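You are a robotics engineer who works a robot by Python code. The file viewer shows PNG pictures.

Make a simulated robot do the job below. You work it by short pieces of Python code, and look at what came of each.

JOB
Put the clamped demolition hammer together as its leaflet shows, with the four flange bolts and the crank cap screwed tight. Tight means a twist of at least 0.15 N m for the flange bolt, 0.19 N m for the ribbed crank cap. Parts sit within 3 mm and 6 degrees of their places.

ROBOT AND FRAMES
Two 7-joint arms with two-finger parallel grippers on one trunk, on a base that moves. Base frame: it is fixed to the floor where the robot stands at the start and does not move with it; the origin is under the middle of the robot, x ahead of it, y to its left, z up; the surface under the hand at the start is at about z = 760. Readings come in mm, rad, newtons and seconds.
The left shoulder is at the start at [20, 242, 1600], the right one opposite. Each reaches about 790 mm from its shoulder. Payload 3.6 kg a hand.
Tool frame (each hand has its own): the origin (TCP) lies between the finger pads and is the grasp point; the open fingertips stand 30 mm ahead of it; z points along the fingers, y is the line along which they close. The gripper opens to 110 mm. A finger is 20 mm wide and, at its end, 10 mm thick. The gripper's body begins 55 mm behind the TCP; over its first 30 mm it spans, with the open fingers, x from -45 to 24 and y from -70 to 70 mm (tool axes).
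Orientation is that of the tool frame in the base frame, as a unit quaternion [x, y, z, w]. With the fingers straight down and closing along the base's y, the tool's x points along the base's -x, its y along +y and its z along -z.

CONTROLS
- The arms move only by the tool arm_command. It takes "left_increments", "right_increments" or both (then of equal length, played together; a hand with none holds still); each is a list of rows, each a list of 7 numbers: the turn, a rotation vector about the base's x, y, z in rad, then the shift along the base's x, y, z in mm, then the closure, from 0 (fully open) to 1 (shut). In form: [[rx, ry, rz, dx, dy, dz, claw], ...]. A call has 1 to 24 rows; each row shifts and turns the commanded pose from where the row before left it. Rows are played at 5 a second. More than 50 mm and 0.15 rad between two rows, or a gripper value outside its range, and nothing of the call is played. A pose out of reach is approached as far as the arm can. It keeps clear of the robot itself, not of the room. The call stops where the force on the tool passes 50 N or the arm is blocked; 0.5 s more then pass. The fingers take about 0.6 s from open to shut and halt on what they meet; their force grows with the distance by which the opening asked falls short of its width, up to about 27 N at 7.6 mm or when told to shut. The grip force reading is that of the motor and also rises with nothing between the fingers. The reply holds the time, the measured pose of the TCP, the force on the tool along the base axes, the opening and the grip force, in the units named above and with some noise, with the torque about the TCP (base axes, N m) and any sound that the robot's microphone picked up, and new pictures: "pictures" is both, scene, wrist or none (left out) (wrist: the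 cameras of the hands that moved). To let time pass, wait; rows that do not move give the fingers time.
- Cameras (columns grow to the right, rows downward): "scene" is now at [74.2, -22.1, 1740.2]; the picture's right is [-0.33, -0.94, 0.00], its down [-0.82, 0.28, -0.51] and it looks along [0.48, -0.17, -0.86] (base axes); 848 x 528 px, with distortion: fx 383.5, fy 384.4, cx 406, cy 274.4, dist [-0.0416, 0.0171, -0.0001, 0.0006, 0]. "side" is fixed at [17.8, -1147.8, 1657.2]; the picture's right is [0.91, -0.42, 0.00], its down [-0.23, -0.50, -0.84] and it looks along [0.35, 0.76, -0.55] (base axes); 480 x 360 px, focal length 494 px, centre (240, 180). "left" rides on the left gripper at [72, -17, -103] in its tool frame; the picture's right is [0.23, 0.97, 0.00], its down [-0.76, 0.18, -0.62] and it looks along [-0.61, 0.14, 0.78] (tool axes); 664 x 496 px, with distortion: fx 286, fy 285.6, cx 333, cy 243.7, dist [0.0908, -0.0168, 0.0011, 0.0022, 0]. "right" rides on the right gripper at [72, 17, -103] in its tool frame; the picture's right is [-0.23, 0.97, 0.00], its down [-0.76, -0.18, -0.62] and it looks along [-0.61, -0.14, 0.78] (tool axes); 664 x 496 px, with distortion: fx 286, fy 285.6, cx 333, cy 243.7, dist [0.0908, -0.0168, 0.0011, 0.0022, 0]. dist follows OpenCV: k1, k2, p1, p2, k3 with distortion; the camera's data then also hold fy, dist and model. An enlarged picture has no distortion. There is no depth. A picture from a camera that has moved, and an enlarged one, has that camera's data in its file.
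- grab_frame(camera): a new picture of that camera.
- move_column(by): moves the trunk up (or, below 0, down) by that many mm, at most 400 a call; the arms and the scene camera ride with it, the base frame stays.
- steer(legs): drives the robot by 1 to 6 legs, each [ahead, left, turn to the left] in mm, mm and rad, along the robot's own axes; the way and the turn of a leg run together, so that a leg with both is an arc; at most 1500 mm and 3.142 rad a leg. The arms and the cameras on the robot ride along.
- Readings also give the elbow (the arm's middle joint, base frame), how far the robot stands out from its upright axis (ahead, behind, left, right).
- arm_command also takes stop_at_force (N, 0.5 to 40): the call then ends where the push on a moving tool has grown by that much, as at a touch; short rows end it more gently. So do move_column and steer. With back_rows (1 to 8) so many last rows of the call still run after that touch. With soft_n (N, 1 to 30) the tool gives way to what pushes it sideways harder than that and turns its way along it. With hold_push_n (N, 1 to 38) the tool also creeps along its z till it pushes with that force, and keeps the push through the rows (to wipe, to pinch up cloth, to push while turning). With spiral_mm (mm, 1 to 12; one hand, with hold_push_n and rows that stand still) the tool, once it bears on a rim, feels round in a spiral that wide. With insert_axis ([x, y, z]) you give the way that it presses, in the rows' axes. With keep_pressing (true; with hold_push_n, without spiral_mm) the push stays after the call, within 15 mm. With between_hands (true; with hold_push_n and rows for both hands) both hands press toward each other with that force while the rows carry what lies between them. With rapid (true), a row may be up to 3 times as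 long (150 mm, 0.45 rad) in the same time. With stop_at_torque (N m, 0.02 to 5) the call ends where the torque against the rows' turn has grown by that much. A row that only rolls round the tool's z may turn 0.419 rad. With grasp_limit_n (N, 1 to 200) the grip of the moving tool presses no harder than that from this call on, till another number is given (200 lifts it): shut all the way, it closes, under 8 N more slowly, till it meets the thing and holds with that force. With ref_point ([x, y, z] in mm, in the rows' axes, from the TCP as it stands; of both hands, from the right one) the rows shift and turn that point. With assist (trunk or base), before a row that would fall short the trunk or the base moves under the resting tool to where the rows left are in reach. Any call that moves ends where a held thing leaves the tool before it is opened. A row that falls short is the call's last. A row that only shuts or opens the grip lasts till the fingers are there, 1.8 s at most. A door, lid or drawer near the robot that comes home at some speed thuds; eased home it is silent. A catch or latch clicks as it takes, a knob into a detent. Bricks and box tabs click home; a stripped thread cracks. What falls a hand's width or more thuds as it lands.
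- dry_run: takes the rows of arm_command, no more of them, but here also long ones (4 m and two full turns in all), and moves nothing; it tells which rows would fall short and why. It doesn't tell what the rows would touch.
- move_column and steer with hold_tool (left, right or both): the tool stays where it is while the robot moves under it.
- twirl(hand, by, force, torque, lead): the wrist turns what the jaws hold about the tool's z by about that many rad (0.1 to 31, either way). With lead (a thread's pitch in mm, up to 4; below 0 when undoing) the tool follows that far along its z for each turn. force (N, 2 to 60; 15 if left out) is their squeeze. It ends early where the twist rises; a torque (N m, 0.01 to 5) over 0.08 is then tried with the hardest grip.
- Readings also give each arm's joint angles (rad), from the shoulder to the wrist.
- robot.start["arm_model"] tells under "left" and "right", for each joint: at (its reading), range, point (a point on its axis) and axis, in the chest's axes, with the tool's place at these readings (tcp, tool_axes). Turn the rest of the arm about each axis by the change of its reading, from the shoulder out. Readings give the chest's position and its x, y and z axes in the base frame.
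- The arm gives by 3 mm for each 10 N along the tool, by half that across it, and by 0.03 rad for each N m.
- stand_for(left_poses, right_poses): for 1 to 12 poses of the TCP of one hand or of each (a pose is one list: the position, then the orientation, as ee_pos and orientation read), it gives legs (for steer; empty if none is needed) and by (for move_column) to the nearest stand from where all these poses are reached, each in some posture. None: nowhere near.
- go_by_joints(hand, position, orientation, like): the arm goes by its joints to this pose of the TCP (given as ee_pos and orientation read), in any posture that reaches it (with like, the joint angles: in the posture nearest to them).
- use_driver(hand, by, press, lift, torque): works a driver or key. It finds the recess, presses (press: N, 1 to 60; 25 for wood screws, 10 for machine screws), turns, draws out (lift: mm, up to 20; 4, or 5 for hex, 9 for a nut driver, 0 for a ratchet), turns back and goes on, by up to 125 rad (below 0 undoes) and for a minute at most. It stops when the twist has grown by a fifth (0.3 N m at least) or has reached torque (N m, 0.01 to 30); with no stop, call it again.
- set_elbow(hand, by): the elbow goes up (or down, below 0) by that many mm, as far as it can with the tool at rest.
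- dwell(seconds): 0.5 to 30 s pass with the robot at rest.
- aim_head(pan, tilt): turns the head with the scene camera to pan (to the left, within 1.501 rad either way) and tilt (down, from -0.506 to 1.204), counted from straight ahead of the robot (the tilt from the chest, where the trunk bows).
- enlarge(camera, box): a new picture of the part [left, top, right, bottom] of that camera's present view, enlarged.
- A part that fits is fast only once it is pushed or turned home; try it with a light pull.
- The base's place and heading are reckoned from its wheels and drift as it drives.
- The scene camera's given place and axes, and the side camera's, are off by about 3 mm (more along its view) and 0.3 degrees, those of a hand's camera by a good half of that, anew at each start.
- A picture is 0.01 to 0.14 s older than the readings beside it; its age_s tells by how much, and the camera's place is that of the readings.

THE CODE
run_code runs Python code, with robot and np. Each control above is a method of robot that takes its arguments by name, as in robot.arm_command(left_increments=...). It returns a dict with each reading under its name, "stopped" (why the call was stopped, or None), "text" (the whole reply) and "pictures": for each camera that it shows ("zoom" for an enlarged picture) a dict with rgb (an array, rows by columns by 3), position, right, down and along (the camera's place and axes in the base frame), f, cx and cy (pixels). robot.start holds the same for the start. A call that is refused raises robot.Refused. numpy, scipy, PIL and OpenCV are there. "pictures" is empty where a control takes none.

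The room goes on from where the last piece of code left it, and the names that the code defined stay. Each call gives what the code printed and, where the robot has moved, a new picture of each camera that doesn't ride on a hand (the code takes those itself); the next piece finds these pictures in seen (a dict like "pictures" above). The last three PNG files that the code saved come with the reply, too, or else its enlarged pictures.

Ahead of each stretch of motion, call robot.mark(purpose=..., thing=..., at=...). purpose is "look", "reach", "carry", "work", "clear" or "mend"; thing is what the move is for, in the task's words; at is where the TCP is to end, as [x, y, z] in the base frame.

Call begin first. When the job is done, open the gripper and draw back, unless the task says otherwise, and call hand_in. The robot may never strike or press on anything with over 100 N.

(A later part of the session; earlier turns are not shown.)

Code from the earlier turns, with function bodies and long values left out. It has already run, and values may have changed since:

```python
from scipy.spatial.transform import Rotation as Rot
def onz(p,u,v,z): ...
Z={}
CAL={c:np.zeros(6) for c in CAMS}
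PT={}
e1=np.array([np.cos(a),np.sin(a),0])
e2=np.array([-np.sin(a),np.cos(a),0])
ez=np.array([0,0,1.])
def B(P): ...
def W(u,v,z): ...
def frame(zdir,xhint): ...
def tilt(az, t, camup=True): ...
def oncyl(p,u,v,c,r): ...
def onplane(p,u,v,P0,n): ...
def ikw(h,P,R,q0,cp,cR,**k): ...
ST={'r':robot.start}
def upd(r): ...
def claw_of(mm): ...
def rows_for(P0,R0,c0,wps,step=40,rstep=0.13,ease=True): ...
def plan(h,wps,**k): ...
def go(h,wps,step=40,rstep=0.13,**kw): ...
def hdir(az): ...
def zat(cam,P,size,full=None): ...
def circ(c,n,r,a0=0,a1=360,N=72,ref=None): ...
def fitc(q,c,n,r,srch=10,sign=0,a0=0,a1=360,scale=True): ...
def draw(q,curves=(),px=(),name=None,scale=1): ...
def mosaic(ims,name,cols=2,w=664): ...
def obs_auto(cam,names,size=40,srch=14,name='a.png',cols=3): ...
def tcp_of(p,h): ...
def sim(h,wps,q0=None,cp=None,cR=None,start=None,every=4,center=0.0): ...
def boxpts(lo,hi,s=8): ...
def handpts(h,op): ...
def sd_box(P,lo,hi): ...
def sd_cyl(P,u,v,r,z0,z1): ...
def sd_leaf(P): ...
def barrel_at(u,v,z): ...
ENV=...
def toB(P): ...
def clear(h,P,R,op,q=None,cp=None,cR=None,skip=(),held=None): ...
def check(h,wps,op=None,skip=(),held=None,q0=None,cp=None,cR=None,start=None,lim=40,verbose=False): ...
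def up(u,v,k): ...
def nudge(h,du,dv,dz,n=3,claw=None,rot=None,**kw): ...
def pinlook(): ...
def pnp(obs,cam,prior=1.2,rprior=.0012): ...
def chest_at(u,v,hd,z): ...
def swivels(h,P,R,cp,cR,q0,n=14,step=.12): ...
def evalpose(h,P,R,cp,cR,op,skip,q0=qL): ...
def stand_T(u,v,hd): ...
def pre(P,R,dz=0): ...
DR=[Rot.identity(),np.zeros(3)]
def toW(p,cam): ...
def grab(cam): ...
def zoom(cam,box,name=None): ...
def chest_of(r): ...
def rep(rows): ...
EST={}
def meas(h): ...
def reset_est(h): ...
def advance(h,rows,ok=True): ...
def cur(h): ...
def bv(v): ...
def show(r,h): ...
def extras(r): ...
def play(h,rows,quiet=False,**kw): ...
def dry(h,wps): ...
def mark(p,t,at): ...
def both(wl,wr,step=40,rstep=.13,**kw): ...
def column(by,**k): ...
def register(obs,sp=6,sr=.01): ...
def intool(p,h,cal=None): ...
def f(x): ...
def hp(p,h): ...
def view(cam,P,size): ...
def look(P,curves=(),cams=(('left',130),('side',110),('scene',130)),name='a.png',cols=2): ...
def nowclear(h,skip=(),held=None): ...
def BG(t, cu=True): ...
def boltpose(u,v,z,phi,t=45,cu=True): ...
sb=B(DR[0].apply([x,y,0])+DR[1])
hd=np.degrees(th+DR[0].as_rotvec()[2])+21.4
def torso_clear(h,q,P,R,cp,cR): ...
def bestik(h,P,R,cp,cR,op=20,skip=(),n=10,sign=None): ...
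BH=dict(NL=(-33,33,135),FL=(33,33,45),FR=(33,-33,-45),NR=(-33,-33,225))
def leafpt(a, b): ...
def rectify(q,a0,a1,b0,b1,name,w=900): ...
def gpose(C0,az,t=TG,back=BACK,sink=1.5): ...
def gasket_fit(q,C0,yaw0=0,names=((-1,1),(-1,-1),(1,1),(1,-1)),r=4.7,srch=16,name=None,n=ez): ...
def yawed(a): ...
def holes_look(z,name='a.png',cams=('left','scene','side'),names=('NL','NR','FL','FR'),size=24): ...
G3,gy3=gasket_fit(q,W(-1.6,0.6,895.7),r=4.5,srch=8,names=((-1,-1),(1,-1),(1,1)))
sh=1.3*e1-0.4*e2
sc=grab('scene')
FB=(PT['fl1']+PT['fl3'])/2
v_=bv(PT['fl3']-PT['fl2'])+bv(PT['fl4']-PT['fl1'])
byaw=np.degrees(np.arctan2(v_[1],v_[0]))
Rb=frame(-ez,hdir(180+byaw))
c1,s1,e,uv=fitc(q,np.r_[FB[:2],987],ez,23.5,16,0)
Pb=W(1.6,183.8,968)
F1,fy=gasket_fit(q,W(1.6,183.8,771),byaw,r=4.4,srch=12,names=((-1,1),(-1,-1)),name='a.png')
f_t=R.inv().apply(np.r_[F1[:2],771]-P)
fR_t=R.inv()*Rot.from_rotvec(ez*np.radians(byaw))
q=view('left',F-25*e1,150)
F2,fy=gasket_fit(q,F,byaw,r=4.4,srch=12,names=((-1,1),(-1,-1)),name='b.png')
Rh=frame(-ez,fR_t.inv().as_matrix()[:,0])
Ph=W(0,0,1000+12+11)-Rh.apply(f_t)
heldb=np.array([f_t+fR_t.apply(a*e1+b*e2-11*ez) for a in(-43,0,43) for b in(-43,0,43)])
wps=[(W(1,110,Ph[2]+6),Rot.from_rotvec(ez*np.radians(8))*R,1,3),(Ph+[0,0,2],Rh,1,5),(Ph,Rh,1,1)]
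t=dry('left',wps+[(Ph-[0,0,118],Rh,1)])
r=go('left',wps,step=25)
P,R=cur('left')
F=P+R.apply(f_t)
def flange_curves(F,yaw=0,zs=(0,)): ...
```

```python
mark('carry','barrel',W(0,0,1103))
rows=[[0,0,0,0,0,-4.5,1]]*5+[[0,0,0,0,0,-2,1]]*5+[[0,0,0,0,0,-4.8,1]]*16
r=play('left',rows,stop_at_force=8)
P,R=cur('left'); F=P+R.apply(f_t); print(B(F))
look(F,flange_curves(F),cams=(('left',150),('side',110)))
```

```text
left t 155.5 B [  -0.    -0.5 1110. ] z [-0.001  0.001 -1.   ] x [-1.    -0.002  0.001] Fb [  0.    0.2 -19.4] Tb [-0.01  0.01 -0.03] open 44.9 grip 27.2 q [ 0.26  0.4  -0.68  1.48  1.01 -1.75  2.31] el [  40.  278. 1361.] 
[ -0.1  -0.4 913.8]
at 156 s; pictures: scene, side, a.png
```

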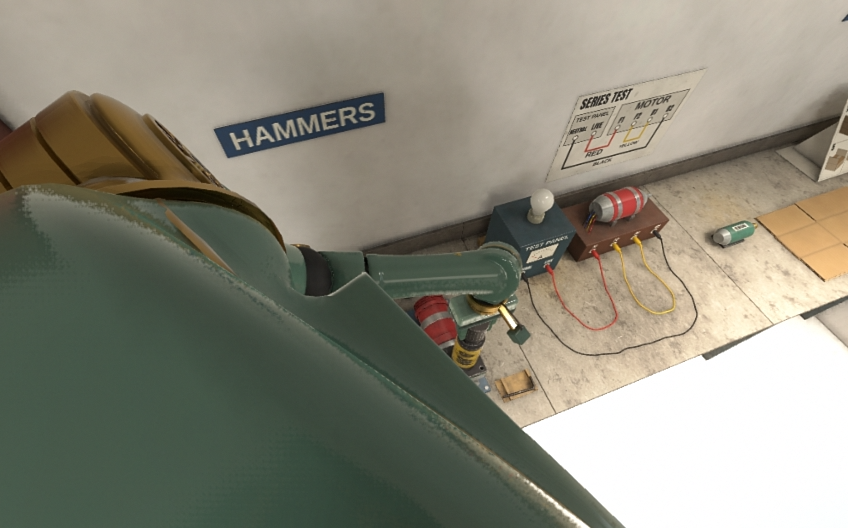

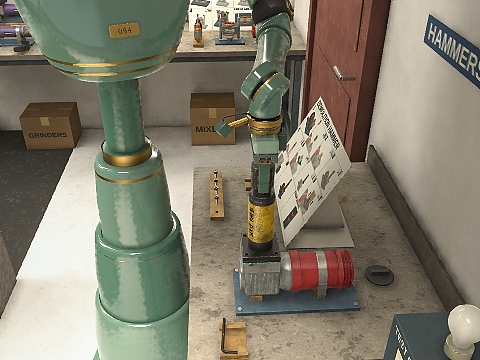

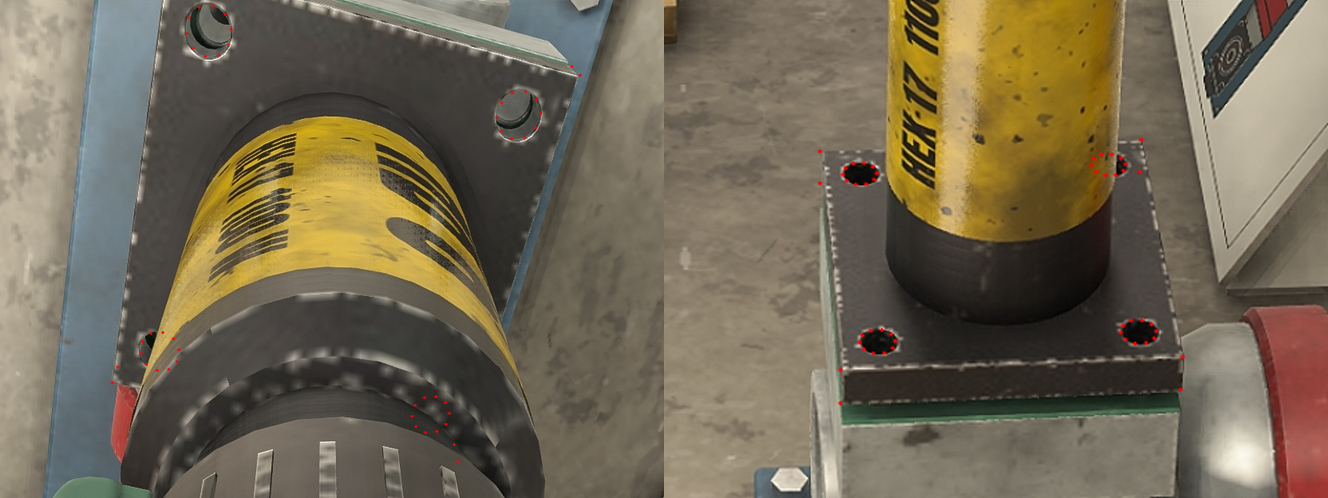

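```python
q=view('side',F,100); Fs,ys=gasket_fit(q,W(0,0,913.8),0,r=4.45,srch=5,names=((-1,1),(-1,-1),(1,-1)),name='a.png'); print('side',B(Fs),ys)
ims=[]
for k in('NR','NL'):
    Pk=np.r_[PT[k][:2],913.8]; q=view('left',Pk-6*e1,30); Z['h'+k]=q
    ims.append(draw(q,[circ(Pk,ez,4.5,N=24),circ(np.r_[Pk[:2],895.7],ez,4.5,N=24),np.linspace(W(-43,-43,894.2),W(-43,43,894.2),60),np.linspace(W(-43,-43,913.8),W(-43,43,913.8),60)]))
mosaic(ims,'b.png',2)
```

```text
-1 1 4.56 0.24 | -1 -1 4.55 0.23 | 1 -1 4.48 0.29 | res [ 0.1  0.1 -0.1  0.1 -0.  -0.1  0. ]
side [  0.2  -0.5 913.8] -0.0336084043224316
at 156 s; pictures: a.png, b.png
```

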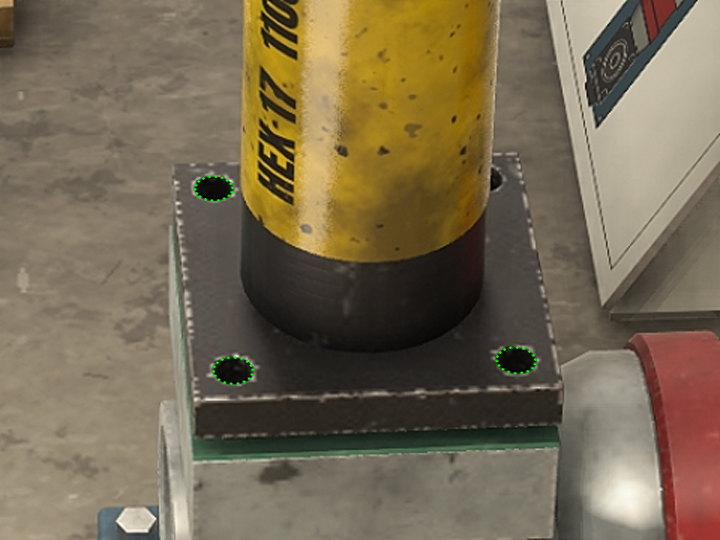

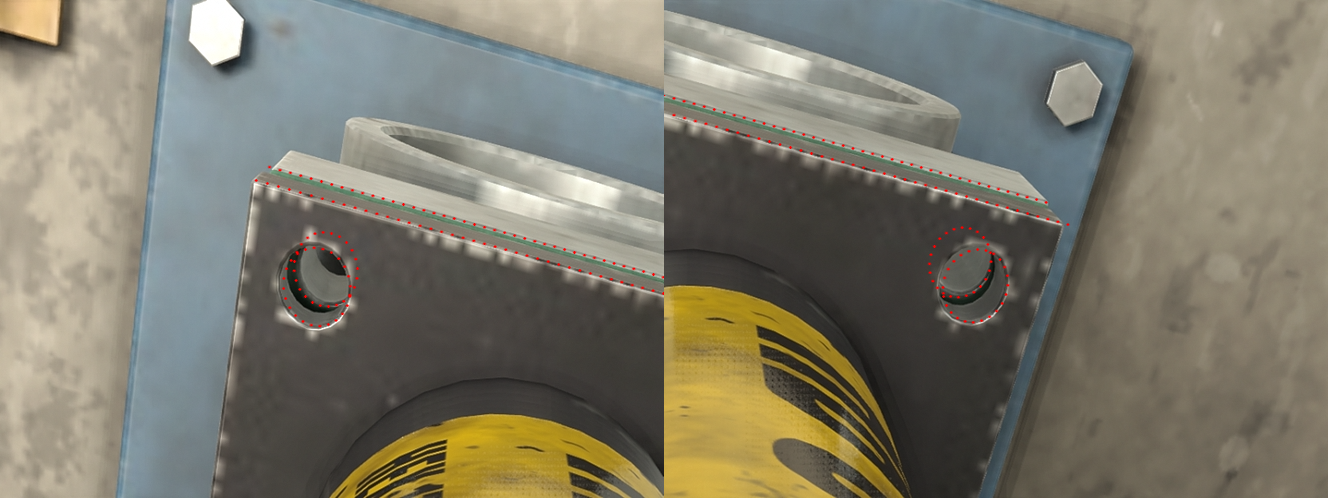

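```python
d=-0.15*e1+0.3*e2
rows=[[0,0,0,d[0],d[1],-2,1],[0,0,0,0,0,-2,1]]+[[0,0,0,0,0,-1.2,1]]*9
r=play('left',rows,stop_at_force=22)
P,R=cur('left'); F=P+R.apply(f_t); print(B(F))
q=view('side',F,100); Fs,ys=gasket_fit(q,W(0,0,906.5),0,r=4.5,srch=5,names=((-1,1),(-1,-1),(1,-1)),name='a.png'); print('side',B(Fs),ys)
holes_look(906.5,'b.png',cams=('left',),names=('NR','NL'),size=20)
```

```text
left t 158.3 B [   0.5   -0.1 1103.8] z [-0.001  0.002 -1.   ] x [-1.     0.001  0.001] Fb [ -0.4  -0.5 -17.5] Tb [-0.1  -0.04 -0.07] open 44.9 grip 27.2 q [ 0.25  0.4  -0.69  1.47  0.99 -1.72  2.29] el [  43.  280. 1360.] STOP stopped in row 11 (left hand): the force on the tool changed by as much as was asked; the commanded pose now lies on the row's line, as far along as the tool got
[  0.4   0.3 907.6]
-1 1 4.57 0.21 | -1 -1 4.54 0.3 | 1 -1 4.49 0.26 | res [ 0.1  0.1  0.1  0.  -0.2 -0.1  0.1]
side [ -0.2   1.6 906.6] -0.12443733206228462
at 158 s; pictures: scene, side, a.png, b.png
```

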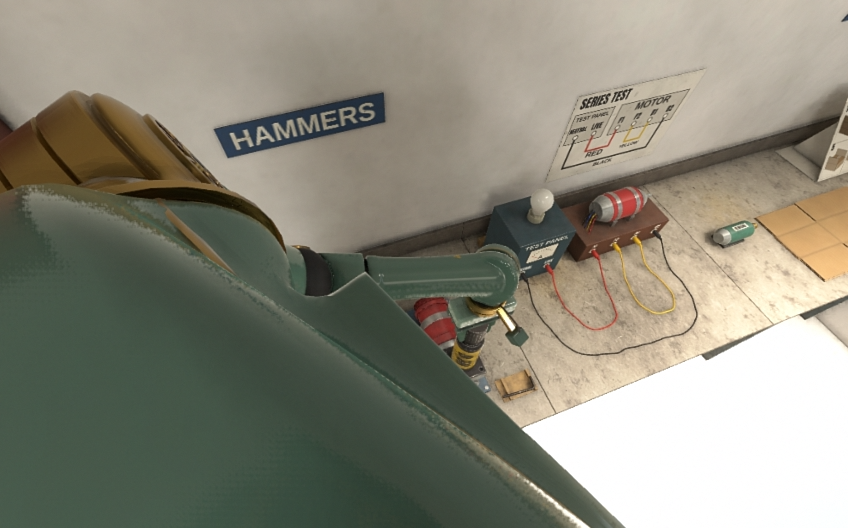

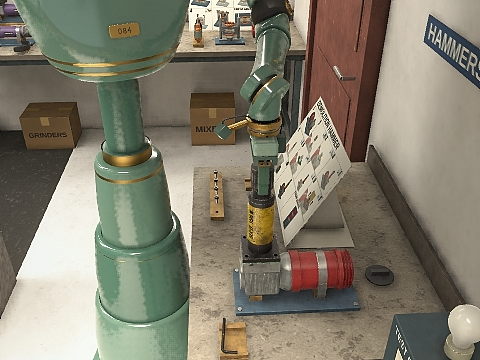

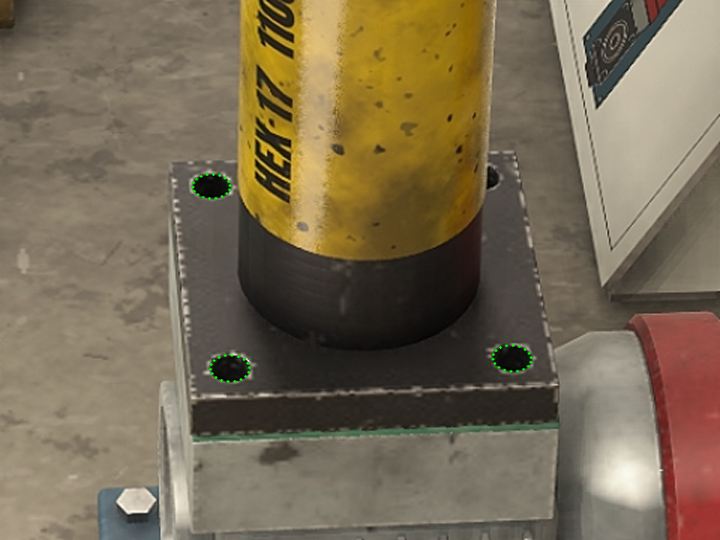

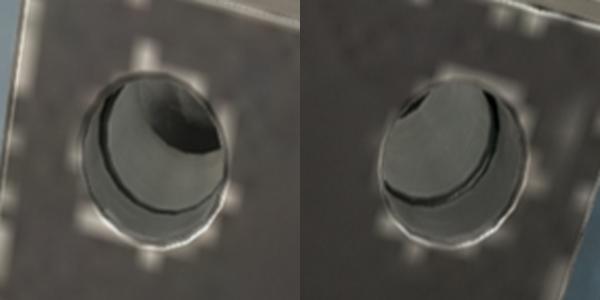

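```python
mark('clear','barrel',W(0,0,1175))
r=play('left',[[0,0,0,0,0,-2,1],[0,0,0,0,0,-1.5,1],[0]*6+[claw_of(66)]],quiet=True)
FT=907.7
ENV['barrel']=lambda P: np.minimum.reduce([sd_cyl(P,0,0,29,895,1060),sd_cyl(P,0,0,24,895,1123),sd_box(P,[-43,-43,895],[43,43,FT])]); ENV.pop('tube',None)
ENV['stand']=lambda P:sd_box(P,[-2,443,755],[60,497,774])
def BG(t,hh=8):
    s_,c_=np.sin(np.radians(t)),np.cos(np.radians(t)); return np.array([10,0,30])+hh*np.array([-s_,0,-c_])
def bpose(Pw,phi,t=50,hh=8): R=tilt(phi+180,t,False); return np.array(Pw)-R.apply(BG(t,hh)),R
HB={k:PT[k]-4*ez for k in('b1','b2','b3','b4')}; print({k:B(v) for k,v in HB.items()})
ZT=1400; cp,cR=chest_at(sb[0],sb[1],hd,ZT); dz=ST['r']['chest position'][2]-ZT
P,R=cur('left')
Pk,Rk=bpose(HB['b1'],135)
wps=[(P+[0,0,75],R,claw_of(66),3),(W(-20,130,1165),tilt(-25,20,False),claw_of(40)),(Pk+[0,0,dz+45],Rk,claw_of(28))]
qa=check('left',wps,skip=[('fing','barrel')],verbose=True); dry('left',wps)
qb=check('left',[(Pk,Rk,claw_of(28))],q0=qa,cp=cp,cR=cR,start=(Pk+[0,0,45],Rk),skip=[('fing','bolts')],verbose=True)
Pn,Rn=bpose(W(-33,33,FT+29+8),135)
qc=check('left',[(Pk+[0,0,50],Rk,1),(W(-85,170,965),Rk,1),(Pn,Rn,1)],op=13,q0=qb,cp=cp,cR=cR,start=(Pk,Rk),skip=[('fing','bolts')],verbose=True)
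for ph in(195,75): check('left',[(*bpose(W(-33,33,FT+16),a),1) for a in np.linspace(135,ph,6)],op=18,q0=qc,cp=cp,cR=cR,start=(Pn,Rn),verbose=True)
```

```text
{'b1': array([-95.6, 362. , 794.5]), 'b2': array([-95.7, 410.1, 794.4]), 'b3': array([-95.6, 458. , 794.5]), 'b4': array([-95.9, 505.8, 794.4])}
0 [   0.5    0.  1120. ] [ 0.25  0.41 -0.67  1.52  1.03 -1.79  2.32] el [  43.  281. 1362.] 
4 [  -3.2   23.5 1173.4] [ 0.2   0.49 -0.66  1.81  1.12 -2.03  2.47] el [  59.  306. 1367.] 
8 [ -15.5  101.3 1167.3] [ 0.    0.65 -0.82  2.07  0.8  -1.96  2.41] el [  74.  374. 1379.] 
12 [ -36.3  175.5 1152.6] [-0.16  0.76 -1.03  2.16  0.36 -1.84  2.45] el [  80.  426. 1397.] 
16 [ -62.1  247.6 1132.9] [-0.31  0.78 -1.22  2.08 -0.07 -1.79  2.61] el [  68.  462. 1408.] 
20 [ -87.9  319.6 1113.2] [-0.43  0.73 -1.37  1.85 -0.42 -1.82  2.81] el [  42.  490. 1408.] 
ik err 0.000 q [-0.56  0.63 -1.35  1.6  -0.68 -1.82  2.94]
7 every row is in reach
0 [-107.3  373.7  843.4] [-0.57  0.59 -1.29  1.52 -0.75 -1.75  2.94] el [  -6.  516. 1167.] 
ik err 0.000 q [-0.59  0.51 -1.19  1.36 -0.88 -1.62  2.94]
   ('fing', 'rack') (12.5, [-107.0, 374.0, 813.0])
   ('fing', 'table') (27.0, [-107.0, 374.0, 813.0])
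   ('body', 'bolts') (32.9, [-107.0, 374.0, 813.0])
0 [-107.3  373.7  833. ] [-0.62  0.55 -1.18  1.46 -0.86 -1.65  2.9 ] el [ -22.  524. 1170.] 
4 [-102.7  331.2  884.6] [-0.64  0.64 -1.16  1.77 -0.78 -1.7   2.7 ] el [   3.  530. 1183.] 
8 [-95.  261.6 919.3] [-0.57  0.65 -1.12  1.99 -0.65 -1.72  2.47] el [  12.  514. 1173.] 
12 [-87.4 192.  954. ] [-0.47  0.6  -1.06  2.14 -0.5  -1.76  2.25] el [  10.  489. 1153.] 
16 [-68.6 119.1 964.4] [-0.31  0.53 -0.98  2.14 -0.33 -1.76  2.08] el [   8.  446. 1128.] 
20 [-44.7  44.7 963.6] [-0.12  0.46 -0.91  2.04 -0.18 -1.72  1.96] el [   8.  390. 1110.] 
ik err 0.000 q [-0.12  0.46 -0.91  2.04 -0.18 -1.72  1.96]
   ('fing', 'barrel') (5.4, [-45.0, 45.0, 964.0])
   ('fing', 'rack') (32.0, [-107.0, 374.0, 833.0])
0 [-44.7  44.7 944.4] [-0.11  0.45 -0.93  1.97 -0.21 -1.67  1.99] el [   9.  387. 1110.] 
4 [-48.1  39.6 942.6] [-0.15  0.17 -0.77  1.82 -0.26 -1.9   2.16] el [ -72.  365. 1090.] 
8 [-49.5  33.4 942.6] [-0.11 -0.11 -0.57  1.64 -0.33 -2.08  2.36] el [-142.  321. 1091.] 
ik err 0.000 q [-0.04 -0.29 -0.39  1.48 -0.38 -2.18  2.54]
   ('fing', 'barrel') (-5.3, [-49.0, 30.0, 943.0])
   ('fing', 'house') (22.7, [-46.0, 44.0, 943.0])
   ('body', 'barrel') (24.1, [-49.0, 29.0, 943.0])
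0 [-44.7  44.7 944.4] [-0.11  0.45 -0.93  1.97 -0.21 -1.67  1.99] el [   9.  387. 1110.] 
4 [-39.6  48.1 942.6] [-0.    0.73 -1.09  2.04 -0.22 -1.34  1.84] el [  86.  389. 1149.] 
8 [-33.4  49.5 942.6] [ 0.16  0.94 -1.25  2.05 -0.3  -0.91  1.65] el [ 142.  380. 1197.] 
ik err 0.000 q [ 0.31  1.05 -1.37  2.   -0.35 -0.54  1.46]
   ('fing', 'barrel') (-5.3, [-30.0, 49.0, 943.0])
   ('fing', 'house') (22.7, [-44.0, 46.0, 943.0])
   ('body', 'barrel') (24.1, [-29.0, 49.0, 943.0])
at 159 s; pictures: scene, side
```

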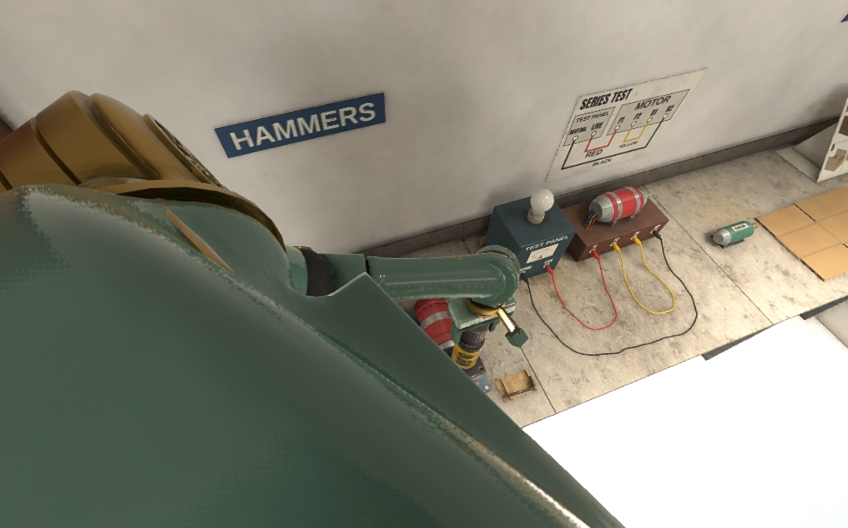

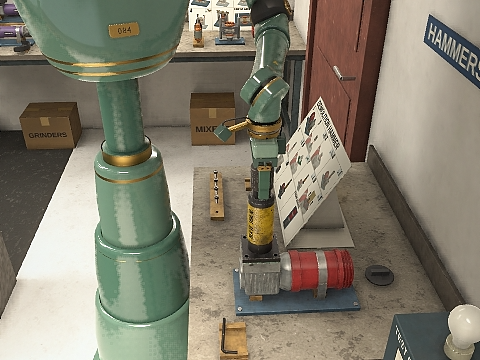

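```python
_hp0=handpts
def handpts(h,op):
    parts=_hp0(h,op); o=op/2
    f=np.concatenate([boxpts([-10,o,0],[10,o+10,30],3),boxpts([-11.5,o,-38],[11.5,o+15,0],5),boxpts([-15,o,-55],[15,o+21,-38],7)])
    parts['fing']=(np.concatenate([f,f*[1,-1,1]]),0)
    parts['body']=(np.concatenate([boxpts([-24,-70,-85],[24,70,-55]),boxpts([-46,-25,-115],[-20,25,-58]),boxpts([-28,-66,-120],[28,66,-85]),circ([0,0,-135],[0,0,1],46,N=24,ref=[1,0,0])]),0)
    return parts
ENV['motor']=lambda P: np.maximum(np.hypot(P[:,1],P[:,2]-834)-49,np.abs(P[:,0]-141)-100)
def BG(t,hh=12.5,ah=6,cu=False):
    s_,c_=np.sin(np.radians(t)),np.cos(np.radians(t)); g=np.array([10,0,30])+hh*np.array([-s_,0,-c_])+ah*np.array([-c_,0,s_]); return g*([-1,1,1] if cu else 1)
def bpose(Pw,phi,t=50,hh=12.5,ah=6,cu=False): R=tilt(phi+180,t,cu); return np.array(Pw)-R.apply(BG(t,hh,ah,cu)),R
def tcheck(h,q,P,R): return round(torso_clear(h,q,P,R,cp,cR))
for ZT in(1400,1350):
  cp,cR=chest_at(sb[0],sb[1],hd,ZT); print('trunk',ZT)
  for n,phis in dict(NL=(135,),FL=(60,45),FR=(-10,-20,-30),NR=(185,195)).items():
    u,v,a=BH[n]
    for ph in phis:
        P_,R_=bpose(W(u,v,FT+17),ph); q0=np.array([0.1,.6,-.6,1.7,.2,-1.5,1.5]) if n!='FR' else np.array([.5,.6,-.2,1.,1.8,-2,1.])
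        S=swivels('left',P_,R_,cp,cR,q0,n=6,step=.15)
        res=[(min(tcheck('left',q,P_,R_),round([x[0] for x in clear('left',P_,R_,16,q,cp,cR) if x[1] in('fore','elbow','upper')][0]),60),q.round(2).tolist()) for q in S]
        print(' ',n,ph,[(round(d,1),k,m) for d,k,m in clear('left',P_,R_,16)[:3]],res[0] if res else None,'best',max(res) if res else None)
```

```text
trunk 1400
  NL 135 [(4.5, 'fing', 'barrel'), (19.2, 'fing', 'house'), (55.2, 'body', 'barrel')] (13, [-0.21, 0.38, -0.83, 1.95, -0.32, -1.56, 1.88]) best (18, [0.56, 0.59, -1.75, 1.95, 0.4, -2.14, 2.79])
  FL 60 [(4.5, 'fing', 'barrel'), (19.2, 'fing', 'house'), (34.5, 'fing', 'motor')] (60, [0.47, 1.17, -1.43, 1.79, 0.12, 0.05, 0.65]) best (60, [0.82, 1.16, -1.87, 1.79, 1.29, 0.18, -0.48])
  FL 45 [(4.5, 'fing', 'barrel'), (19.2, 'fing', 'house'), (29.4, 'cam', 'leaf')] (48, [1.02, 1.11, -2.06, 1.65, 0.12, 0.35, 0.53]) best (48, [1.32, 0.98, -2.51, 1.65, 0.75, 0.48, -0.02])
  FR -10 [(3.6, 'fing', 'barrel'), (19.2, 'fing', 'house'), (30.9, 'fing', 'motor')] (60, [0.66, 0.25, -0.12, 0.63, 1.82, -2.37, -1.4]) best (60, [0.93, 0.51, -1.46, 0.63, 2.72, -1.77, -1.72])
  FR -20 [(4.5, 'fing', 'barrel'), (19.2, 'fing', 'house'), (31.3, 'fing', 'motor')] None best None
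  FR -30 [(4.5, 'fing', 'barrel'), (19.2, 'fing', 'house'), (31.8, 'fing', 'motor')] None best None
  NR 185 [(2.3, 'fing', 'barrel'), (19.2, 'fing', 'house'), (44.3, 'body', 'barrel')] (-39, [0.12, -0.28, -0.46, 1.29, -0.36, -2.08, 2.46]) best (24, [0.3, -0.05, -0.85, 1.29, 0.36, -2.49, 2.94])
  NR 195 [(4.5, 'fing', 'barrel'), (19.2, 'fing', 'house'), (48.9, 'body', 'barrel')] (-37, [0.21, -0.34, -0.38, 1.16, -0.29, -2.2, 2.65]) best (-2, [0.29, -0.19, -0.63, 1.16, 0.18, -2.46, 2.94])
trunk 1350
  NL 135 [(4.5, 'fing', 'barrel'), (19.2, 'fing', 'house'), (55.2, 'body', 'barrel')] (5, [-0.22, 0.39, -0.81, 2.14, -0.24, -1.71, 1.82]) best (9, [0.54, 0.64, -1.66, 2.14, 0.5, -2.32, 2.78])
  FL 60 [(4.5, 'fing', 'barrel'), (19.2, 'fing', 'house'), (34.5, 'fing', 'motor')] (60, [0.62, 1.3, -1.52, 1.97, 0.4, -0.03, 0.47]) best (60, [0.73, 1.3, -1.65, 1.97, -0.85, -0.04, 1.75])
  FL 45 [(4.5, 'fing', 'barrel'), (19.2, 'fing', 'house'), (29.4, 'cam', 'leaf')] (48, [1.42, 1.16, -2.42, 1.84, 0.38, 0.31, 0.37]) best (48, [1.48, 1.13, -2.51, 1.84, 0.53, 0.33, 0.23])
  FR -10 [(3.6, 'fing', 'barrel'), (19.2, 'fing', 'house'), (30.9, 'fing', 'motor')] (60, [0.57, 0.31, -0.14, 0.99, 2.18, -2.64, -0.96]) best (60, [0.95, 0.68, -1.36, 0.99, 2.64, -1.75, -1.53])
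  FR -20 [(4.5, 'fing', 'barrel'), (19.2, 'fing', 'house'), (31.3, 'fing', 'motor')] (58, [0.68, 0.28, -0.21, 0.83, 2.25, -2.8, -0.99]) best (60, [1.02, 0.58, -1.43, 0.83, 2.7, -1.93, -1.59])
  FR -30 [(4.5, 'fing', 'barrel'), (19.2, 'fing', 'house'), (31.8, 'fing', 'motor')] (46, [0.79, 0.27, -0.39, 0.67, 2.26, -2.79, -1.16]) best (60, [1.1, 0.46, -1.58, 0.67, 2.8, -2.06, -1.69])
  NR 185 [(2.3, 'fing', 'barrel'), (19.2, 'fing', 'house'), (44.3, 'body', 'barrel')] (-50, [0.09, -0.3, -0.47, 1.5, -0.34, -2.21, 2.38]) best (16, [0.26, -0.07, -0.77, 1.5, 0.4, -2.71, 2.94])
  NR 195 [(4.5, 'fing', 'barrel'), (19.2, 'fing', 'house'), (48.9, 'body', 'barrel')] (-42, [0.18, -0.34, -0.42, 1.38, -0.21, -2.39, 2.63]) best (-10, [0.25, -0.22, -0.59, 1.38, 0.23, -2.68, 2.94])
at 159 s; pictures: none, as the robot has not moved
```

```python
TB=65
def bp(Pw,phi,t=None,hh=7.5,ah=-1.0): return bpose(Pw,phi,t or TB,hh,ah,True)
print(BG(TB,7.5,-1,True))
ZT=1370; cp,cR=chest_at(sb[0],sb[1],hd,ZT); dz=ST['r']['chest position'][2]-ZT
P,R=cur('left')
Pk,Rk=bp(HB['b1'],130)
wps=[(P+[0,0,72],R,claw_of(66),3),(W(-10,110,1180),frame(-ez,hdir(110)),claw_of(50)),(W(-50,240,1160),tilt(20,25),claw_of(40)),(Pk+[0,0,dz+40],Rk,claw_of(28))]
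qa=check('left',wps,skip=[('fing','barrel')],verbose=True); dry('left',wps)
qb=check('left',[(Pk,Rk,claw_of(28))],q0=qa,cp=cp,cR=cR,start=(Pk+[0,0,40],Rk),skip=[('fing','bolts')],verbose=True)
for n,ph0,sw in(('NL',130,(170,90)),('FL',70,(90,45))):
    u,v,a=BH[n]; Pn,Rn=bp(W(u,v,FT+29+8),ph0)
    qc=check('left',[(Pk+[0,0,50],Rk,1),(W(-70,190,950),bp(Pk,(130+ph0)/2)[1],1),(Pn,Rn,1)],op=13,q0=qb,cp=cp,cR=cR,start=(Pk,Rk),skip=[('fing','bolts'),('fing','rack')],verbose=True)
    for ph in sw:
        qd=check('left',[(*bp(W(u,v,FT+16),a),1) for a in np.linspace(ph0,ph,6)],op=17,q0=qc,cp=cp,cR=cR,start=(Pn,Rn),lim=25); print('   torso',tcheck('left',qd,*bp(W(u,v,FT+16),ph)))
```

```text
[-3.625  0.    25.924]
0 [   0.5    0.  1120.2] [ 0.25  0.41 -0.67  1.52  1.03 -1.79  2.32] el [  43.  282. 1362.] 
4 [  -0.7   12.5 1173.1] [ 0.24  0.49 -0.65  1.75  1.19 -2.01  2.36] el [  61.  295. 1370.] 
8 [  -4.1   48.4 1175.7] [ 0.18  0.6  -0.7   1.88  1.21 -1.96  2.03] el [  82.  324. 1380.] 
12 [  -7.5   84.3 1178.2] [ 0.13  0.71 -0.76  1.99  1.2  -1.9   1.69] el [ 102.  351. 1396.] 
16 [ -12.8  119.1 1178.6] [ 0.1   0.8  -0.83  2.08  1.19 -1.87  1.37] el [ 117.  368. 1410.] 
20 [ -22.6  151.1 1173.7] [ 0.12  0.81 -0.95  2.11  1.2  -2.    1.17] el [ 118.  366. 1411.] 
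24 [ -32.5  183.1 1168.8] [ 0.13  0.8  -1.08  2.14  1.18 -2.14  0.97] el [ 115.  366. 1409.] 
28 [ -42.4  215.2 1163.8] [ 0.12  0.79 -1.23  2.17  1.11 -2.27  0.79] el [ 110.  369. 1405.] 
32 [ -53.9  249.  1157.3] [ 0.09  0.77 -1.41  2.17  0.96 -2.39  0.64] el [  99.  378. 1398.] 
36 [ -71.   288.9 1145.5] [ 0.02  0.7  -1.67  2.06  0.64 -2.55  0.65] el [  74.  394. 1383.] 
40 [ -88.2  328.9 1133.6] [-0.05  0.62 -1.88  1.83  0.41 -2.68  0.66] el [  47.  409. 1372.] 
44 [-105.4  368.8 1121.7] [-0.13  0.53 -2.04  1.51  0.26 -2.79  0.68] el [  15.  426. 1362.] 
ik err 0.001 q [-0.16  0.51 -2.06  1.41  0.21 -2.8   0.66]
14 every row is in reach
0 [-109.7  378.8  828.7] [-0.13  0.45 -2.09  1.28  0.22 -2.74  0.69] el [  -8.  421. 1084.] 
ik err 0.000 q [-0.12  0.39 -2.13  1.16  0.23 -2.66  0.7 ]
   ('body', 'bolts') (12.8, [-110.0, 379.0, 809.0])
   ('fing', 'rack') (13.0, [-110.0, 379.0, 809.0])
   ('fing', 'table') (27.5, [-110.0, 379.0, 809.0])
   ('body', 'rack') (28.8, [-110.0, 379.0, 809.0])
   ('body', 'table') (32.0, [-110.0, 379.0, 809.0])
0 [-109.7  378.8  828. ] [-0.13  0.45 -2.09  1.28  0.22 -2.74  0.69] el [  -8.  421. 1084.] 
4 [-101.   337.6  878.6] [-0.08  0.6  -2.02  1.63  0.13 -2.8   0.5 ] el [  36.  419. 1100.] 
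8 [-86.7 269.2 911.7] [ 0.09  0.65 -2.03  1.88  0.16 -2.8   0.33] el [  68.  383. 1106.] 
12 [-72.3 200.8 944.8] [ 0.27  0.68 -2.02  2.07  0.25 -2.79  0.19] el [  92.  341. 1115.] 
16 [-59.5 126.  954.1] [ 0.49  0.63 -2.01  2.1   0.37 -2.69  0.07] el [ 104.  284. 1125.] 
20 [-47.1  49.8 958.9] [ 0.71  0.57 -2.01  2.04  0.47 -2.52 -0.03] el [ 108.  224. 1145.] 
ik err 0.000 q [ 0.71  0.57 -2.01  2.04  0.47 -2.52 -0.03]
   ('fing', 'barrel') (8.1, [-47.0, 50.0, 959.0])
   ('body', 'bolts') (32.1, [-110.0, 379.0, 828.0])
ik err 0.000 q [ 0.17  0.19 -1.14  1.63  0.4  -2.8  -0.02]
   ('fing', 'barrel') (0.9, [-55.0, 37.0, 938.0])
   ('fing', 'house') (23.2, [-48.0, 49.0, 938.0])
   torso 19
ik err 0.000 q [ 1.05  0.76 -2.5   2.03 -0.43 -1.6  -0.43]
   ('fing', 'barrel') (-1.3, [-33.0, 55.0, 938.0])
   ('fing', 'house') (23.2, [-46.0, 51.0, 938.0])
   torso 101
0 [-109.7  378.8  828.7] [-0.13  0.45 -2.09  1.28  0.22 -2.74  0.69] el [  -8.  421. 1084.] 
4 [-100.4  334.7  880. ] [ 0.01  0.6  -2.16  1.64  0.12 -2.8   0.48] el [  47.  401. 1099.] 
8 [-85.6 264.1 914.2] [ 0.37  0.64 -2.44  1.91  0.13 -2.76  0.31] el [  94.  324. 1115.] 
12 [-70.7 193.5 948.3] [ 0.65  0.76 -2.5   2.12 -0.3  -2.24 -0.22] el [ 144.  289. 1162.] 
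16 [-22.3 131.1 953.9] [ 0.92  1.   -2.5   2.12 -0.74 -1.53 -0.51] el [ 194.  299. 1236.] 
20 [ 28.   69.1 957.9] [ 1.19  1.11 -2.5   1.97 -1.14 -0.97 -0.43] el [ 212.  301. 1285.] 
ik err 0.001 q [ 1.24  1.1  -2.51  1.91 -1.27 -0.88 -0.33]
   ('fing', 'barrel') (4.0, [40.0, 54.0, 959.0])
   ('body', 'bolts') (32.7, [-110.0, 379.0, 829.0])
ik err 0.000 q [ 0.96  1.03 -2.28  1.96 -0.75 -1.22 -0.52]
   ('fing', 'barrel') (-1.3, [33.0, 55.0, 938.0])
   ('fing', 'house') (23.2, [39.0, 54.0, 938.0])
   torso 168
ik err 0.000 q [ 1.27  1.01 -2.5   1.59 -2.07 -0.86  0.31]
   ('wrist', 'leaf') (-4.6, [48.0, 48.0, 938.0])
   ('fing', 'barrel') (3.9, [40.0, 54.0, 941.0])
   ('fore', 'leaf') (10.5, [48.0, 48.0, 938.0])
   ('fing', 'house') (23.2, [42.0, 53.0, 938.0])
   torso 231
at 159 s; pictures: scene, side
```

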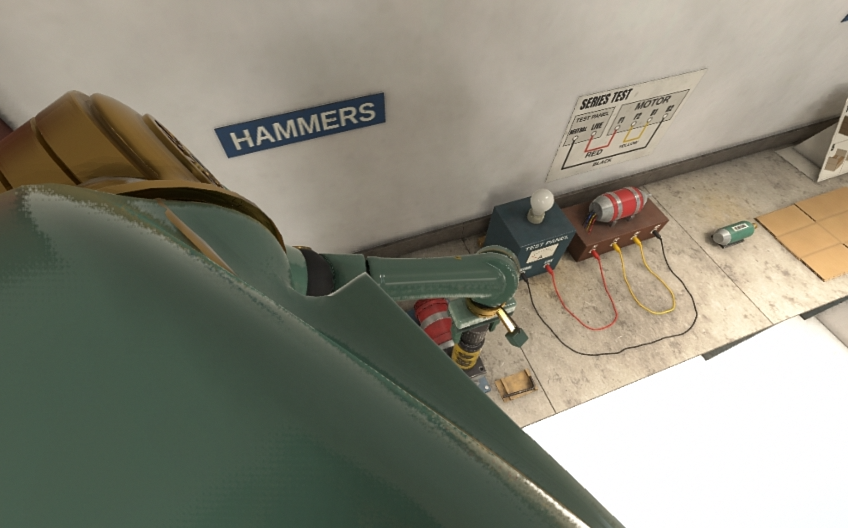

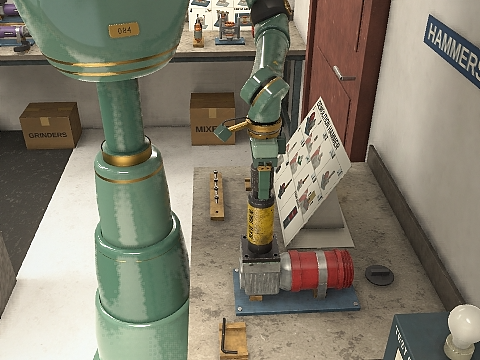

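```python
S3=(-385,130,0); ZT=1320; cp,cR=chest_at(*S3,ZT)
qL0=np.array([0.0,.4,0.,1.6,.8,-1.0,-1.5]); qR0=np.array([0,.5,-.3,1.6,1.6,1.2,1.5])
for h,bn,pk,n,ph0,sw,q0 in(('left','b4',125,'NL',130,(165,100),qL0),('left','b3',110,'FL',72,(82,55),qL0),('right','b1',262,'NR',230,(195,260),qR0),('right','b2',268,'FR',288,(278,320),qR0)):
    u,v,a=BH[n]; Pk,Rk=bp(HB[bn],pk); Pn,Rn=bp(W(u,v,FT+29+8),ph0)
    qb,e=ikw(h,Pk,Rk,q0,cp,cR,it=200,center=.05); print('==',h,bn,n,qb.round(2),round(e,3),'torso',tcheck(h,qb,Pk,Rk))
    via=[(W(-70,230,950),bp(Pk,(pk+ph0)/2)[1],1)] if h=='left' else [(W(-125,200,960),bp(Pk,255)[1],1),(W(-115,-60,965),bp(Pk,245)[1],1)]+([(W(-20,-110,965),bp(Pk,270)[1],1)] if n=='FR' else [])
    qc=check(h,[(Pk+[0,0,50],Rk,1)]+via+[(Pn,Rn,1)],op=13,q0=qb,cp=cp,cR=cR,start=(Pk,Rk),skip=[('fing','bolts'),('fing','rack')],lim=25)
    for ph in sw:
        qd=check(h,[(*bp(W(u,v,FT+10),a),1) for a in np.linspace(ph0,ph,6)],op=17,q0=qc,cp=cp,cR=cR,start=(Pn,Rn),lim=15); print('   phi',ph,'torso',tcheck(h,qd,*bp(W(u,v,FT+16),ph)))
```

```text
== left b4 NL [ 0.07  1.08 -1.06  1.12 -0.17  1.08 -2.94] 0.0 torso 202
ik err 0.000 q [ 0.07  0.22 -0.93  1.94  0.2  -0.75 -2.8 ]
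   ('fing', 'barrel') (8.1, [-47.0, 50.0, 959.0])
ik err 0.000 q [-0.4  -0.34 -0.67  1.7  -1.01 -0.57 -2.3 ]
   ('fing', 'barrel') (2.3, [-54.0, 39.0, 932.0])
   phi 165 torso -152
ik err 0.000 q [ 0.91  0.46 -1.72  1.7   0.71 -0.13 -2.94]
   ('fing', 'barrel') (0.9, [-37.0, 55.0, 932.0])
   phi 100 torso 155
== left b3 FL [ 0.29  1.04 -1.28  1.12 -0.37  1.14 -2.9 ] 0.001 torso 201
ik err 0.000 q [ 1.12  0.23 -1.68  1.09 -0.85  0.98 -2.01]
   ('fing', 'barrel') (3.5, [40.0, 54.0, 959.0])
ik err 0.001 q [ 1.03  0.29 -1.66  1.18 -0.81  0.72 -1.89]
   ('fing', 'barrel') (0.4, [36.0, 55.0, 932.0])
   phi 82 torso 141
ik err 0.012 q [ 1.09 -0.24 -1.83  0.14 -0.98  1.79 -2.69]
   ('fing', 'barrel') (2.5, [41.0, 54.0, 932.0])
   ('wrist', 'leaf') (14.8, [46.0, 51.0, 932.0])
   phi 55 torso 60
== right b1 NR [ 0.51 -0.07 -1.51  0.95  2.3  -0.18  1.37] 0.0 torso 33
ik err 0.001 q [ 0.64  1.2  -1.56  2.12  1.93  0.31  1.9 ]
   ('fing', 'barrel') (8.1, [-47.0, -50.0, 959.0])
ik err 0.000 q [ 0.41  0.93 -1.53  2.17  1.97  1.26  1.34]
   ('fing', 'barrel') (2.3, [-54.0, -39.0, 932.0])
   phi 195 torso 76
ik err 0.088 q [ 1.42  0.9  -2.51  1.79  0.74  0.65  2.94]
   ('fing', 'barrel') (0.9, [-37.0, -55.0, 932.0])
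   phi 260 torso 231
== right b2 FR [ 0.5  -0.33 -1.36  0.55  2.34 -0.46  1.27] 0.0 torso -16
ik err 0.329 q [ 1.08  0.25 -2.51  0.09 -0.53  2.41  2.94]
   ('fing', 'barrel') (3.5, [40.0, -54.0, 959.0])
   ('fore', 'panel') (6.6, [40.0, -54.0, 959.0])
   ('elbow', 'barrel') (11.5, [-106.0, 328.0, 891.0])
   ('fore', 'barrel') (21.2, [-108.0, 310.0, 900.0])
ik err 0.304 q [ 0.98  0.29 -2.51  0.09 -0.31  2.29  2.94]
   ('fing', 'barrel') (0.4, [36.0, -55.0, 932.0])
   ('fore', 'panel') (15.0, [40.0, -54.0, 944.0])
   phi 278 torso 140
ik err 0.212 q [ 1.11  0.07 -2.35  0.09 -1.18  2.61  2.66]
   ('fing', 'barrel') (2.5, [41.0, -53.0, 932.0])
   ('wrist', 'panel') (4.8, [47.0, -50.0, 932.0])
   ('fore', 'panel') (6.5, [43.0, -52.0, 932.0])
   phi 320 torso 115
at 159 s; pictures: none, as the robot has not moved
```

```python
def ride(P,R,Sa,Sb,dz=0):
    Ta,Tb=stand_T(*Sa),stand_T(*Sb); D=Tb[1]*Ta[1].inv(); return Tb[0]+D.apply(np.array(P)-Ta[0])+[0,0,dz],D*R
P,R=cur('left'); S2a=(sb[0],sb[1],hd)
qa=check('left',[(P+[0,0,75],R,.4)],skip=[('fing','barrel')])
for S3,ZT in(((-370,215,-25),1340),((-380,200,-15),1330)):
    print('=====',S3); P1,R1=ride(P+[0,0,75],R,S2a,S3); print(B(P1))
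    cp1,cR1=chest_at(*S3,1639); cp,cR=chest_at(*S3,ZT); dz=1639-ZT
    Pk,Rk=bp(HB['b4'],120)
    q1=check('left',[(W(-40,380,1170),tilt(30,20),.7),(Pk+[0,0,dz+40],Rk,.7)],q0=qa,cp=cp1,cR=cR1,start=(P1,R1),verbose=True)
    qb=check('left',[(Pk,Rk,.75)],q0=q1,cp=cp,cR=cR,start=(Pk+[0,0,40],Rk),skip=[('fing','bolts')],lim=20)
    for n,ph0,sw in(('NL',120,(140,100)),('FL',72,(80,58))):
        u,v,a=BH[n]; Pn,Rn=bp(W(u,v,FT+29+8),ph0)
        qc=check('left',[(Pk+[0,0,50],Rk,1),(W(-70,230,950),bp(Pk,(120+ph0)/2)[1],1),(Pn,Rn,1)],op=13,q0=qb,cp=cp,cR=cR,start=(Pk,Rk),skip=[('fing','bolts'),('fing','rack')],verbose=True,lim=20)
        for ph in sw:
            qd=check('left',[(*bp(W(u,v,FT+10),a),1) for a in np.linspace(ph0,ph,6)],op=17,q0=qc,cp=cp,cR=cR,start=(Pn,Rn),lim=0); print('   phi',ph,'torso',tcheck('left',qd,*bp(W(u,v,FT+16),ph)))
```

```text
ik err 0.000 q [ 0.26  0.45 -0.63  1.71  1.19 -2.03  2.49]
===== (-370, 215, -25)
[  42.1  245.5 1175.2]
0 [  39.3  250.1 1175.1] [ 0.23  0.45 -0.61  1.73  1.17 -2.02  2.57] el [-118.  497. 1364.] 
4 [  28.2  268.2 1174.4] [ 0.1   0.46 -0.51  1.84  1.07 -1.96  2.88] el [-148.  517. 1358.] 
8 [  17.1  286.4 1173.7] [-0.12  0.17 -0.17  1.93  0.79 -2.    2.94] el [-237.  474. 1330.] 
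12 [   6.1  304.5 1172.9] [-0.23 -0.12  0.07  2.01  0.5  -1.89  2.94] el [-304.  411. 1331.] 
16 [  -5.   322.7 1172.2] [-0.29 -0.34  0.26  2.06  0.3  -1.69  2.94] el [-342.  361. 1347.] ERR 0.047
20 [ -16.1  340.9 1171.5] [-0.36 -0.34  0.43  2.04  0.4  -1.42  2.94] el [-363.  376. 1351.] ERR 0.253
24 [ -27.2  359.  1170.8] [-0.43 -0.34  0.57  1.96  0.56 -1.14  2.94] el [-380.  388. 1357.] ERR 0.447
28 [ -38.3  377.2 1170.1] [-0.55 -0.34  0.61  1.84  0.76 -0.76  2.94] el [-410.  402. 1371.] ERR 0.610
32 [ -53.   408.2 1165.7] [-0.66 -0.34  0.55  1.99  0.78 -0.8   2.94] el [-437.  414. 1388.] ERR 0.329
36 [ -68.4  441.5 1160.5] [-0.75 -0.3   0.5   2.13  0.83 -0.89  2.9 ] el [-453.  435. 1401.] 
40 [ -83.8  474.8 1155.4] [-0.97  0.17  0.34  1.93  1.63 -0.5   2.11] el [-437.  583. 1444.] 
44 [ -99.2  508.1 1150.3] [-0.9   0.22  0.48  1.64  2.31 -1.01  1.49] el [-415.  593. 1433.] 
ik err 0.610 q [-0.85  0.29  0.5   1.48  2.48 -1.28  1.36]
ik err 0.000 q [-0.72  0.28  0.48  1.26  2.52 -1.37  1.26]
   ('fing', 'rack') (12.9, [-107.0, 525.0, 809.0])
0 [-106.9  524.8  828. ] [-0.78  0.28  0.49  1.37  2.51 -1.34  1.3 ] el [-375.  594. 1119.] 
4 [-101.4  480.6  872.4] [-0.89  0.23  0.47  1.69  2.38 -1.15  1.41] el [-405.  592. 1140.] 
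8 [-92.2 407.3 895.1] [-0.9   0.18  0.35  1.92  2.13 -0.94  1.52] el [-417.  577. 1138.] 
12 [-83.  334.  917.8] [-0.86  0.16  0.19  2.08  1.78 -0.76  1.73] el [-416.  563. 1127.] 
16 [-73.8 260.7 940.5] [-0.76  0.06  0.05  2.19  1.35 -0.74  2.06] el [-413.  524. 1103.] 
20 [-63.5 185.7 952.2] [-0.63 -0.14 -0.06  2.18  1.04 -0.84  2.22] el [-411.  450. 1081.] 
24 [-52.4 109.3 956.1] [-0.51 -0.34 -0.14  2.07  0.82 -0.87  2.25] el [-400.  377. 1075.] 
ik err 0.000 q [-0.39 -0.34 -0.26  1.95  0.58 -0.77  2.43]
   ('fing', 'barrel') (6.6, [-44.0, 52.0, 959.0])
ik err 0.072 q [-0.44 -0.34 -0.35  1.81 -0.1  -0.34  2.94]
   phi 140 torso -105
ik err 0.000 q [-0.16 -0.   -0.34  1.81  1.04 -0.91  2.38]
   phi 100 torso 16
0 [-106.9  524.8  828.3] [-0.78  0.28  0.49  1.37  2.51 -1.34  1.3 ] el [-375.  594. 1119.] 
4 [-101.2  479.3  872.8] [-0.88  0.27  0.46  1.67  2.39 -1.19  1.41] el [-396.  600. 1140.] 
8 [-91.9 404.9 895.8] [-0.86  0.29  0.33  1.88  2.17 -1.05  1.55] el [-390.  601. 1136.] 
12 [-82.6 330.5 918.9] [-0.78  0.35  0.16  2.03  1.91 -0.95  1.76] el [-366.  602. 1120.] 
16 [-73.3 256.1 941.9] [-0.61  0.38 -0.02  2.11  1.64 -0.93  2.05] el [-327.  589. 1092.] 
20 [-43.1 186.9 952.2] [-0.31  0.38 -0.19  2.03  1.55 -1.05  2.25] el [-258.  552. 1056.] 
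24 [ -1.7 120.4 955.6] [ 0.02  0.34 -0.34  1.79  1.63 -1.19  2.3 ] el [-178.  496. 1041.] 
28 [ 39.8  53.9 958.9] [ 0.34  0.23 -0.44  1.44  1.76 -1.34  2.23] el [-109.  424. 1053.] 
ik err 0.000 q [ 0.34  0.23 -0.44  1.44  1.76 -1.34  2.23]
   ('fing', 'barrel') (3.5, [40.0, 54.0, 959.0])
ik err 0.000 q [ 0.24  0.19 -0.4   1.46  1.62 -1.18  2.19]
   phi 80 torso 75
ik err 0.000 q [ 0.51  0.17 -0.48  1.09  1.97 -1.58  2.02]
   phi 58 torso 94
===== (-380, 200, -15)
[  20.5  301.6 1175.2]
0 [  18.3  304.4 1175.1] [ 0.24  0.45 -0.61  1.73  1.17 -2.02  2.56] el [-179.  520. 1364.] 
4 [   9.6  315.8 1174.3] [ 0.12  0.45 -0.52  1.81  1.07 -1.95  2.87] el [-208.  530. 1357.] 
8 [   0.9  327.1 1173.5] [-0.08  0.15 -0.18  1.89  0.79 -2.    2.94] el [-282.  468. 1329.] 
12 [  -7.9  338.4 1172.8] [-0.17 -0.15  0.07  1.95  0.48 -1.89  2.94] el [-332.  391. 1330.] 
16 [ -16.6  349.7 1172. ] [-0.21 -0.34  0.26  1.99  0.3  -1.67  2.94] el [-357.  343. 1344.] ERR 0.071
20 [ -25.3  361.  1171.3] [-0.27 -0.34  0.42  1.96  0.39 -1.41  2.94] el [-374.  352. 1345.] ERR 0.283
24 [ -34.1  372.3 1170.5] [-0.31 -0.34  0.56  1.86  0.53 -1.13  2.94] el [-388.  360. 1347.] ERR 0.482
28 [ -45.   390.7 1169.1] [-0.42 -0.34  0.57  1.85  0.66 -0.91  2.94] el [-418.  368. 1356.] ERR 0.486
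32 [ -60.4  424.3 1166.2] [-0.52 -0.34  0.5   2.05  0.7  -1.06  2.94] el [-443.  373. 1367.] ERR 0.123
36 [ -75.9  457.8 1163.4] [-0.66 -0.09  0.47  2.02  1.13 -0.99  2.64] el [-466.  457. 1376.] 
40 [ -91.4  491.3 1160.5] [-0.73  0.18  0.47  1.79  1.82 -1.01  1.99] el [-457.  542. 1394.] 
44 [-106.9  524.8 1157.7] [-0.65  0.33  0.51  1.48  2.3  -1.43  1.6 ] el [-419.  580. 1393.] 
ik err 0.575 q [-0.65  0.33  0.51  1.48  2.3  -1.43  1.6 ]
ik err 0.000 q [-0.54  0.32  0.49  1.3   2.32 -1.48  1.47]
   ('fing', 'rack') (12.9, [-107.0, 525.0, 809.0])
0 [-106.9  524.8  828. ] [-0.59  0.32  0.51  1.4   2.32 -1.46  1.52] el [-402.  572. 1080.] 
4 [-101.4  480.6  872.4] [-0.69  0.27  0.48  1.7   2.2  -1.32  1.66] el [-432.  564. 1092.] 
8 [-92.2 407.3 895.1] [-0.7   0.19  0.37  1.92  1.96 -1.18  1.8 ] el [-445.  538. 1087.] 
12 [-83.  334.  917.8] [-0.66  0.1   0.23  2.08  1.67 -1.09  1.98] el [-447.  507. 1076.] 
16 [-73.8 260.7 940.5] [-0.59 -0.03  0.08  2.17  1.37 -1.08  2.16] el [-442.  460. 1062.] 
20 [-63.5 185.7 952.2] [-0.51 -0.2  -0.06  2.15  1.1  -1.1   2.25] el [-431.  398. 1055.] 
24 [-52.4 109.3 956.1] [-0.42 -0.34 -0.19  2.03  0.86 -1.03  2.28] el [-414.  346. 1056.] 
ik err 0.001 q [-0.31 -0.34 -0.33  1.9   0.65 -0.9   2.42]
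   ('fing', 'barrel') (6.6, [-44.0, 52.0, 959.0])
ik err 0.023 q [-0.39 -0.34 -0.45  1.78 -0.08 -0.43  2.94]
   phi 140 torso -114
ik err 0.000 q [-0.07 -0.07 -0.38  1.74  1.11 -1.07  2.35]
   phi 100 torso 0
0 [-106.9  524.8  828.3] [-0.59  0.32  0.51  1.4   2.32 -1.46  1.52] el [-403.  572. 1080.] 
4 [-101.2  479.3  872.8] [-0.68  0.31  0.46  1.69  2.22 -1.37  1.67] el [-424.  574. 1093.] 
8 [-91.9 404.9 895.8] [-0.65  0.3   0.33  1.88  2.04 -1.29  1.81] el [-420.  565. 1086.] 
12 [-82.6 330.5 918.9] [-0.56  0.3   0.17  2.    1.84 -1.25  1.99] el [-400.  555. 1070.] 
16 [-73.3 256.1 941.9] [-0.41  0.28 -0.02  2.06  1.66 -1.27  2.19] el [-365.  535. 1048.] 
20 [-43.1 186.9 952.2] [-0.15  0.25 -0.2   1.95  1.61 -1.36  2.32] el [-296.  501. 1026.] 
24 [ -1.7 120.4 955.6] [ 0.15  0.17 -0.33  1.67  1.66 -1.46  2.33] el [-216.  451. 1024.] 
28 [ 39.8  53.9 958.9] [ 0.45  0.03 -0.41  1.27  1.74 -1.55  2.22] el [-142.  386. 1052.] 
ik err 0.000 q [ 0.45  0.03 -0.41  1.27  1.74 -1.55  2.22]
   ('fing', 'barrel') (3.5, [40.0, 54.0, 959.0])
ik err 0.000 q [ 0.35  0.01 -0.37  1.31  1.61 -1.39  2.17]
   phi 80 torso 50
ik err 0.000 q [ 0.65 -0.04 -0.42  0.84  1.9  -1.76  1.99]
   phi 58 torso 72
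at 159 s; pictures: none, as the robot has not moved
```

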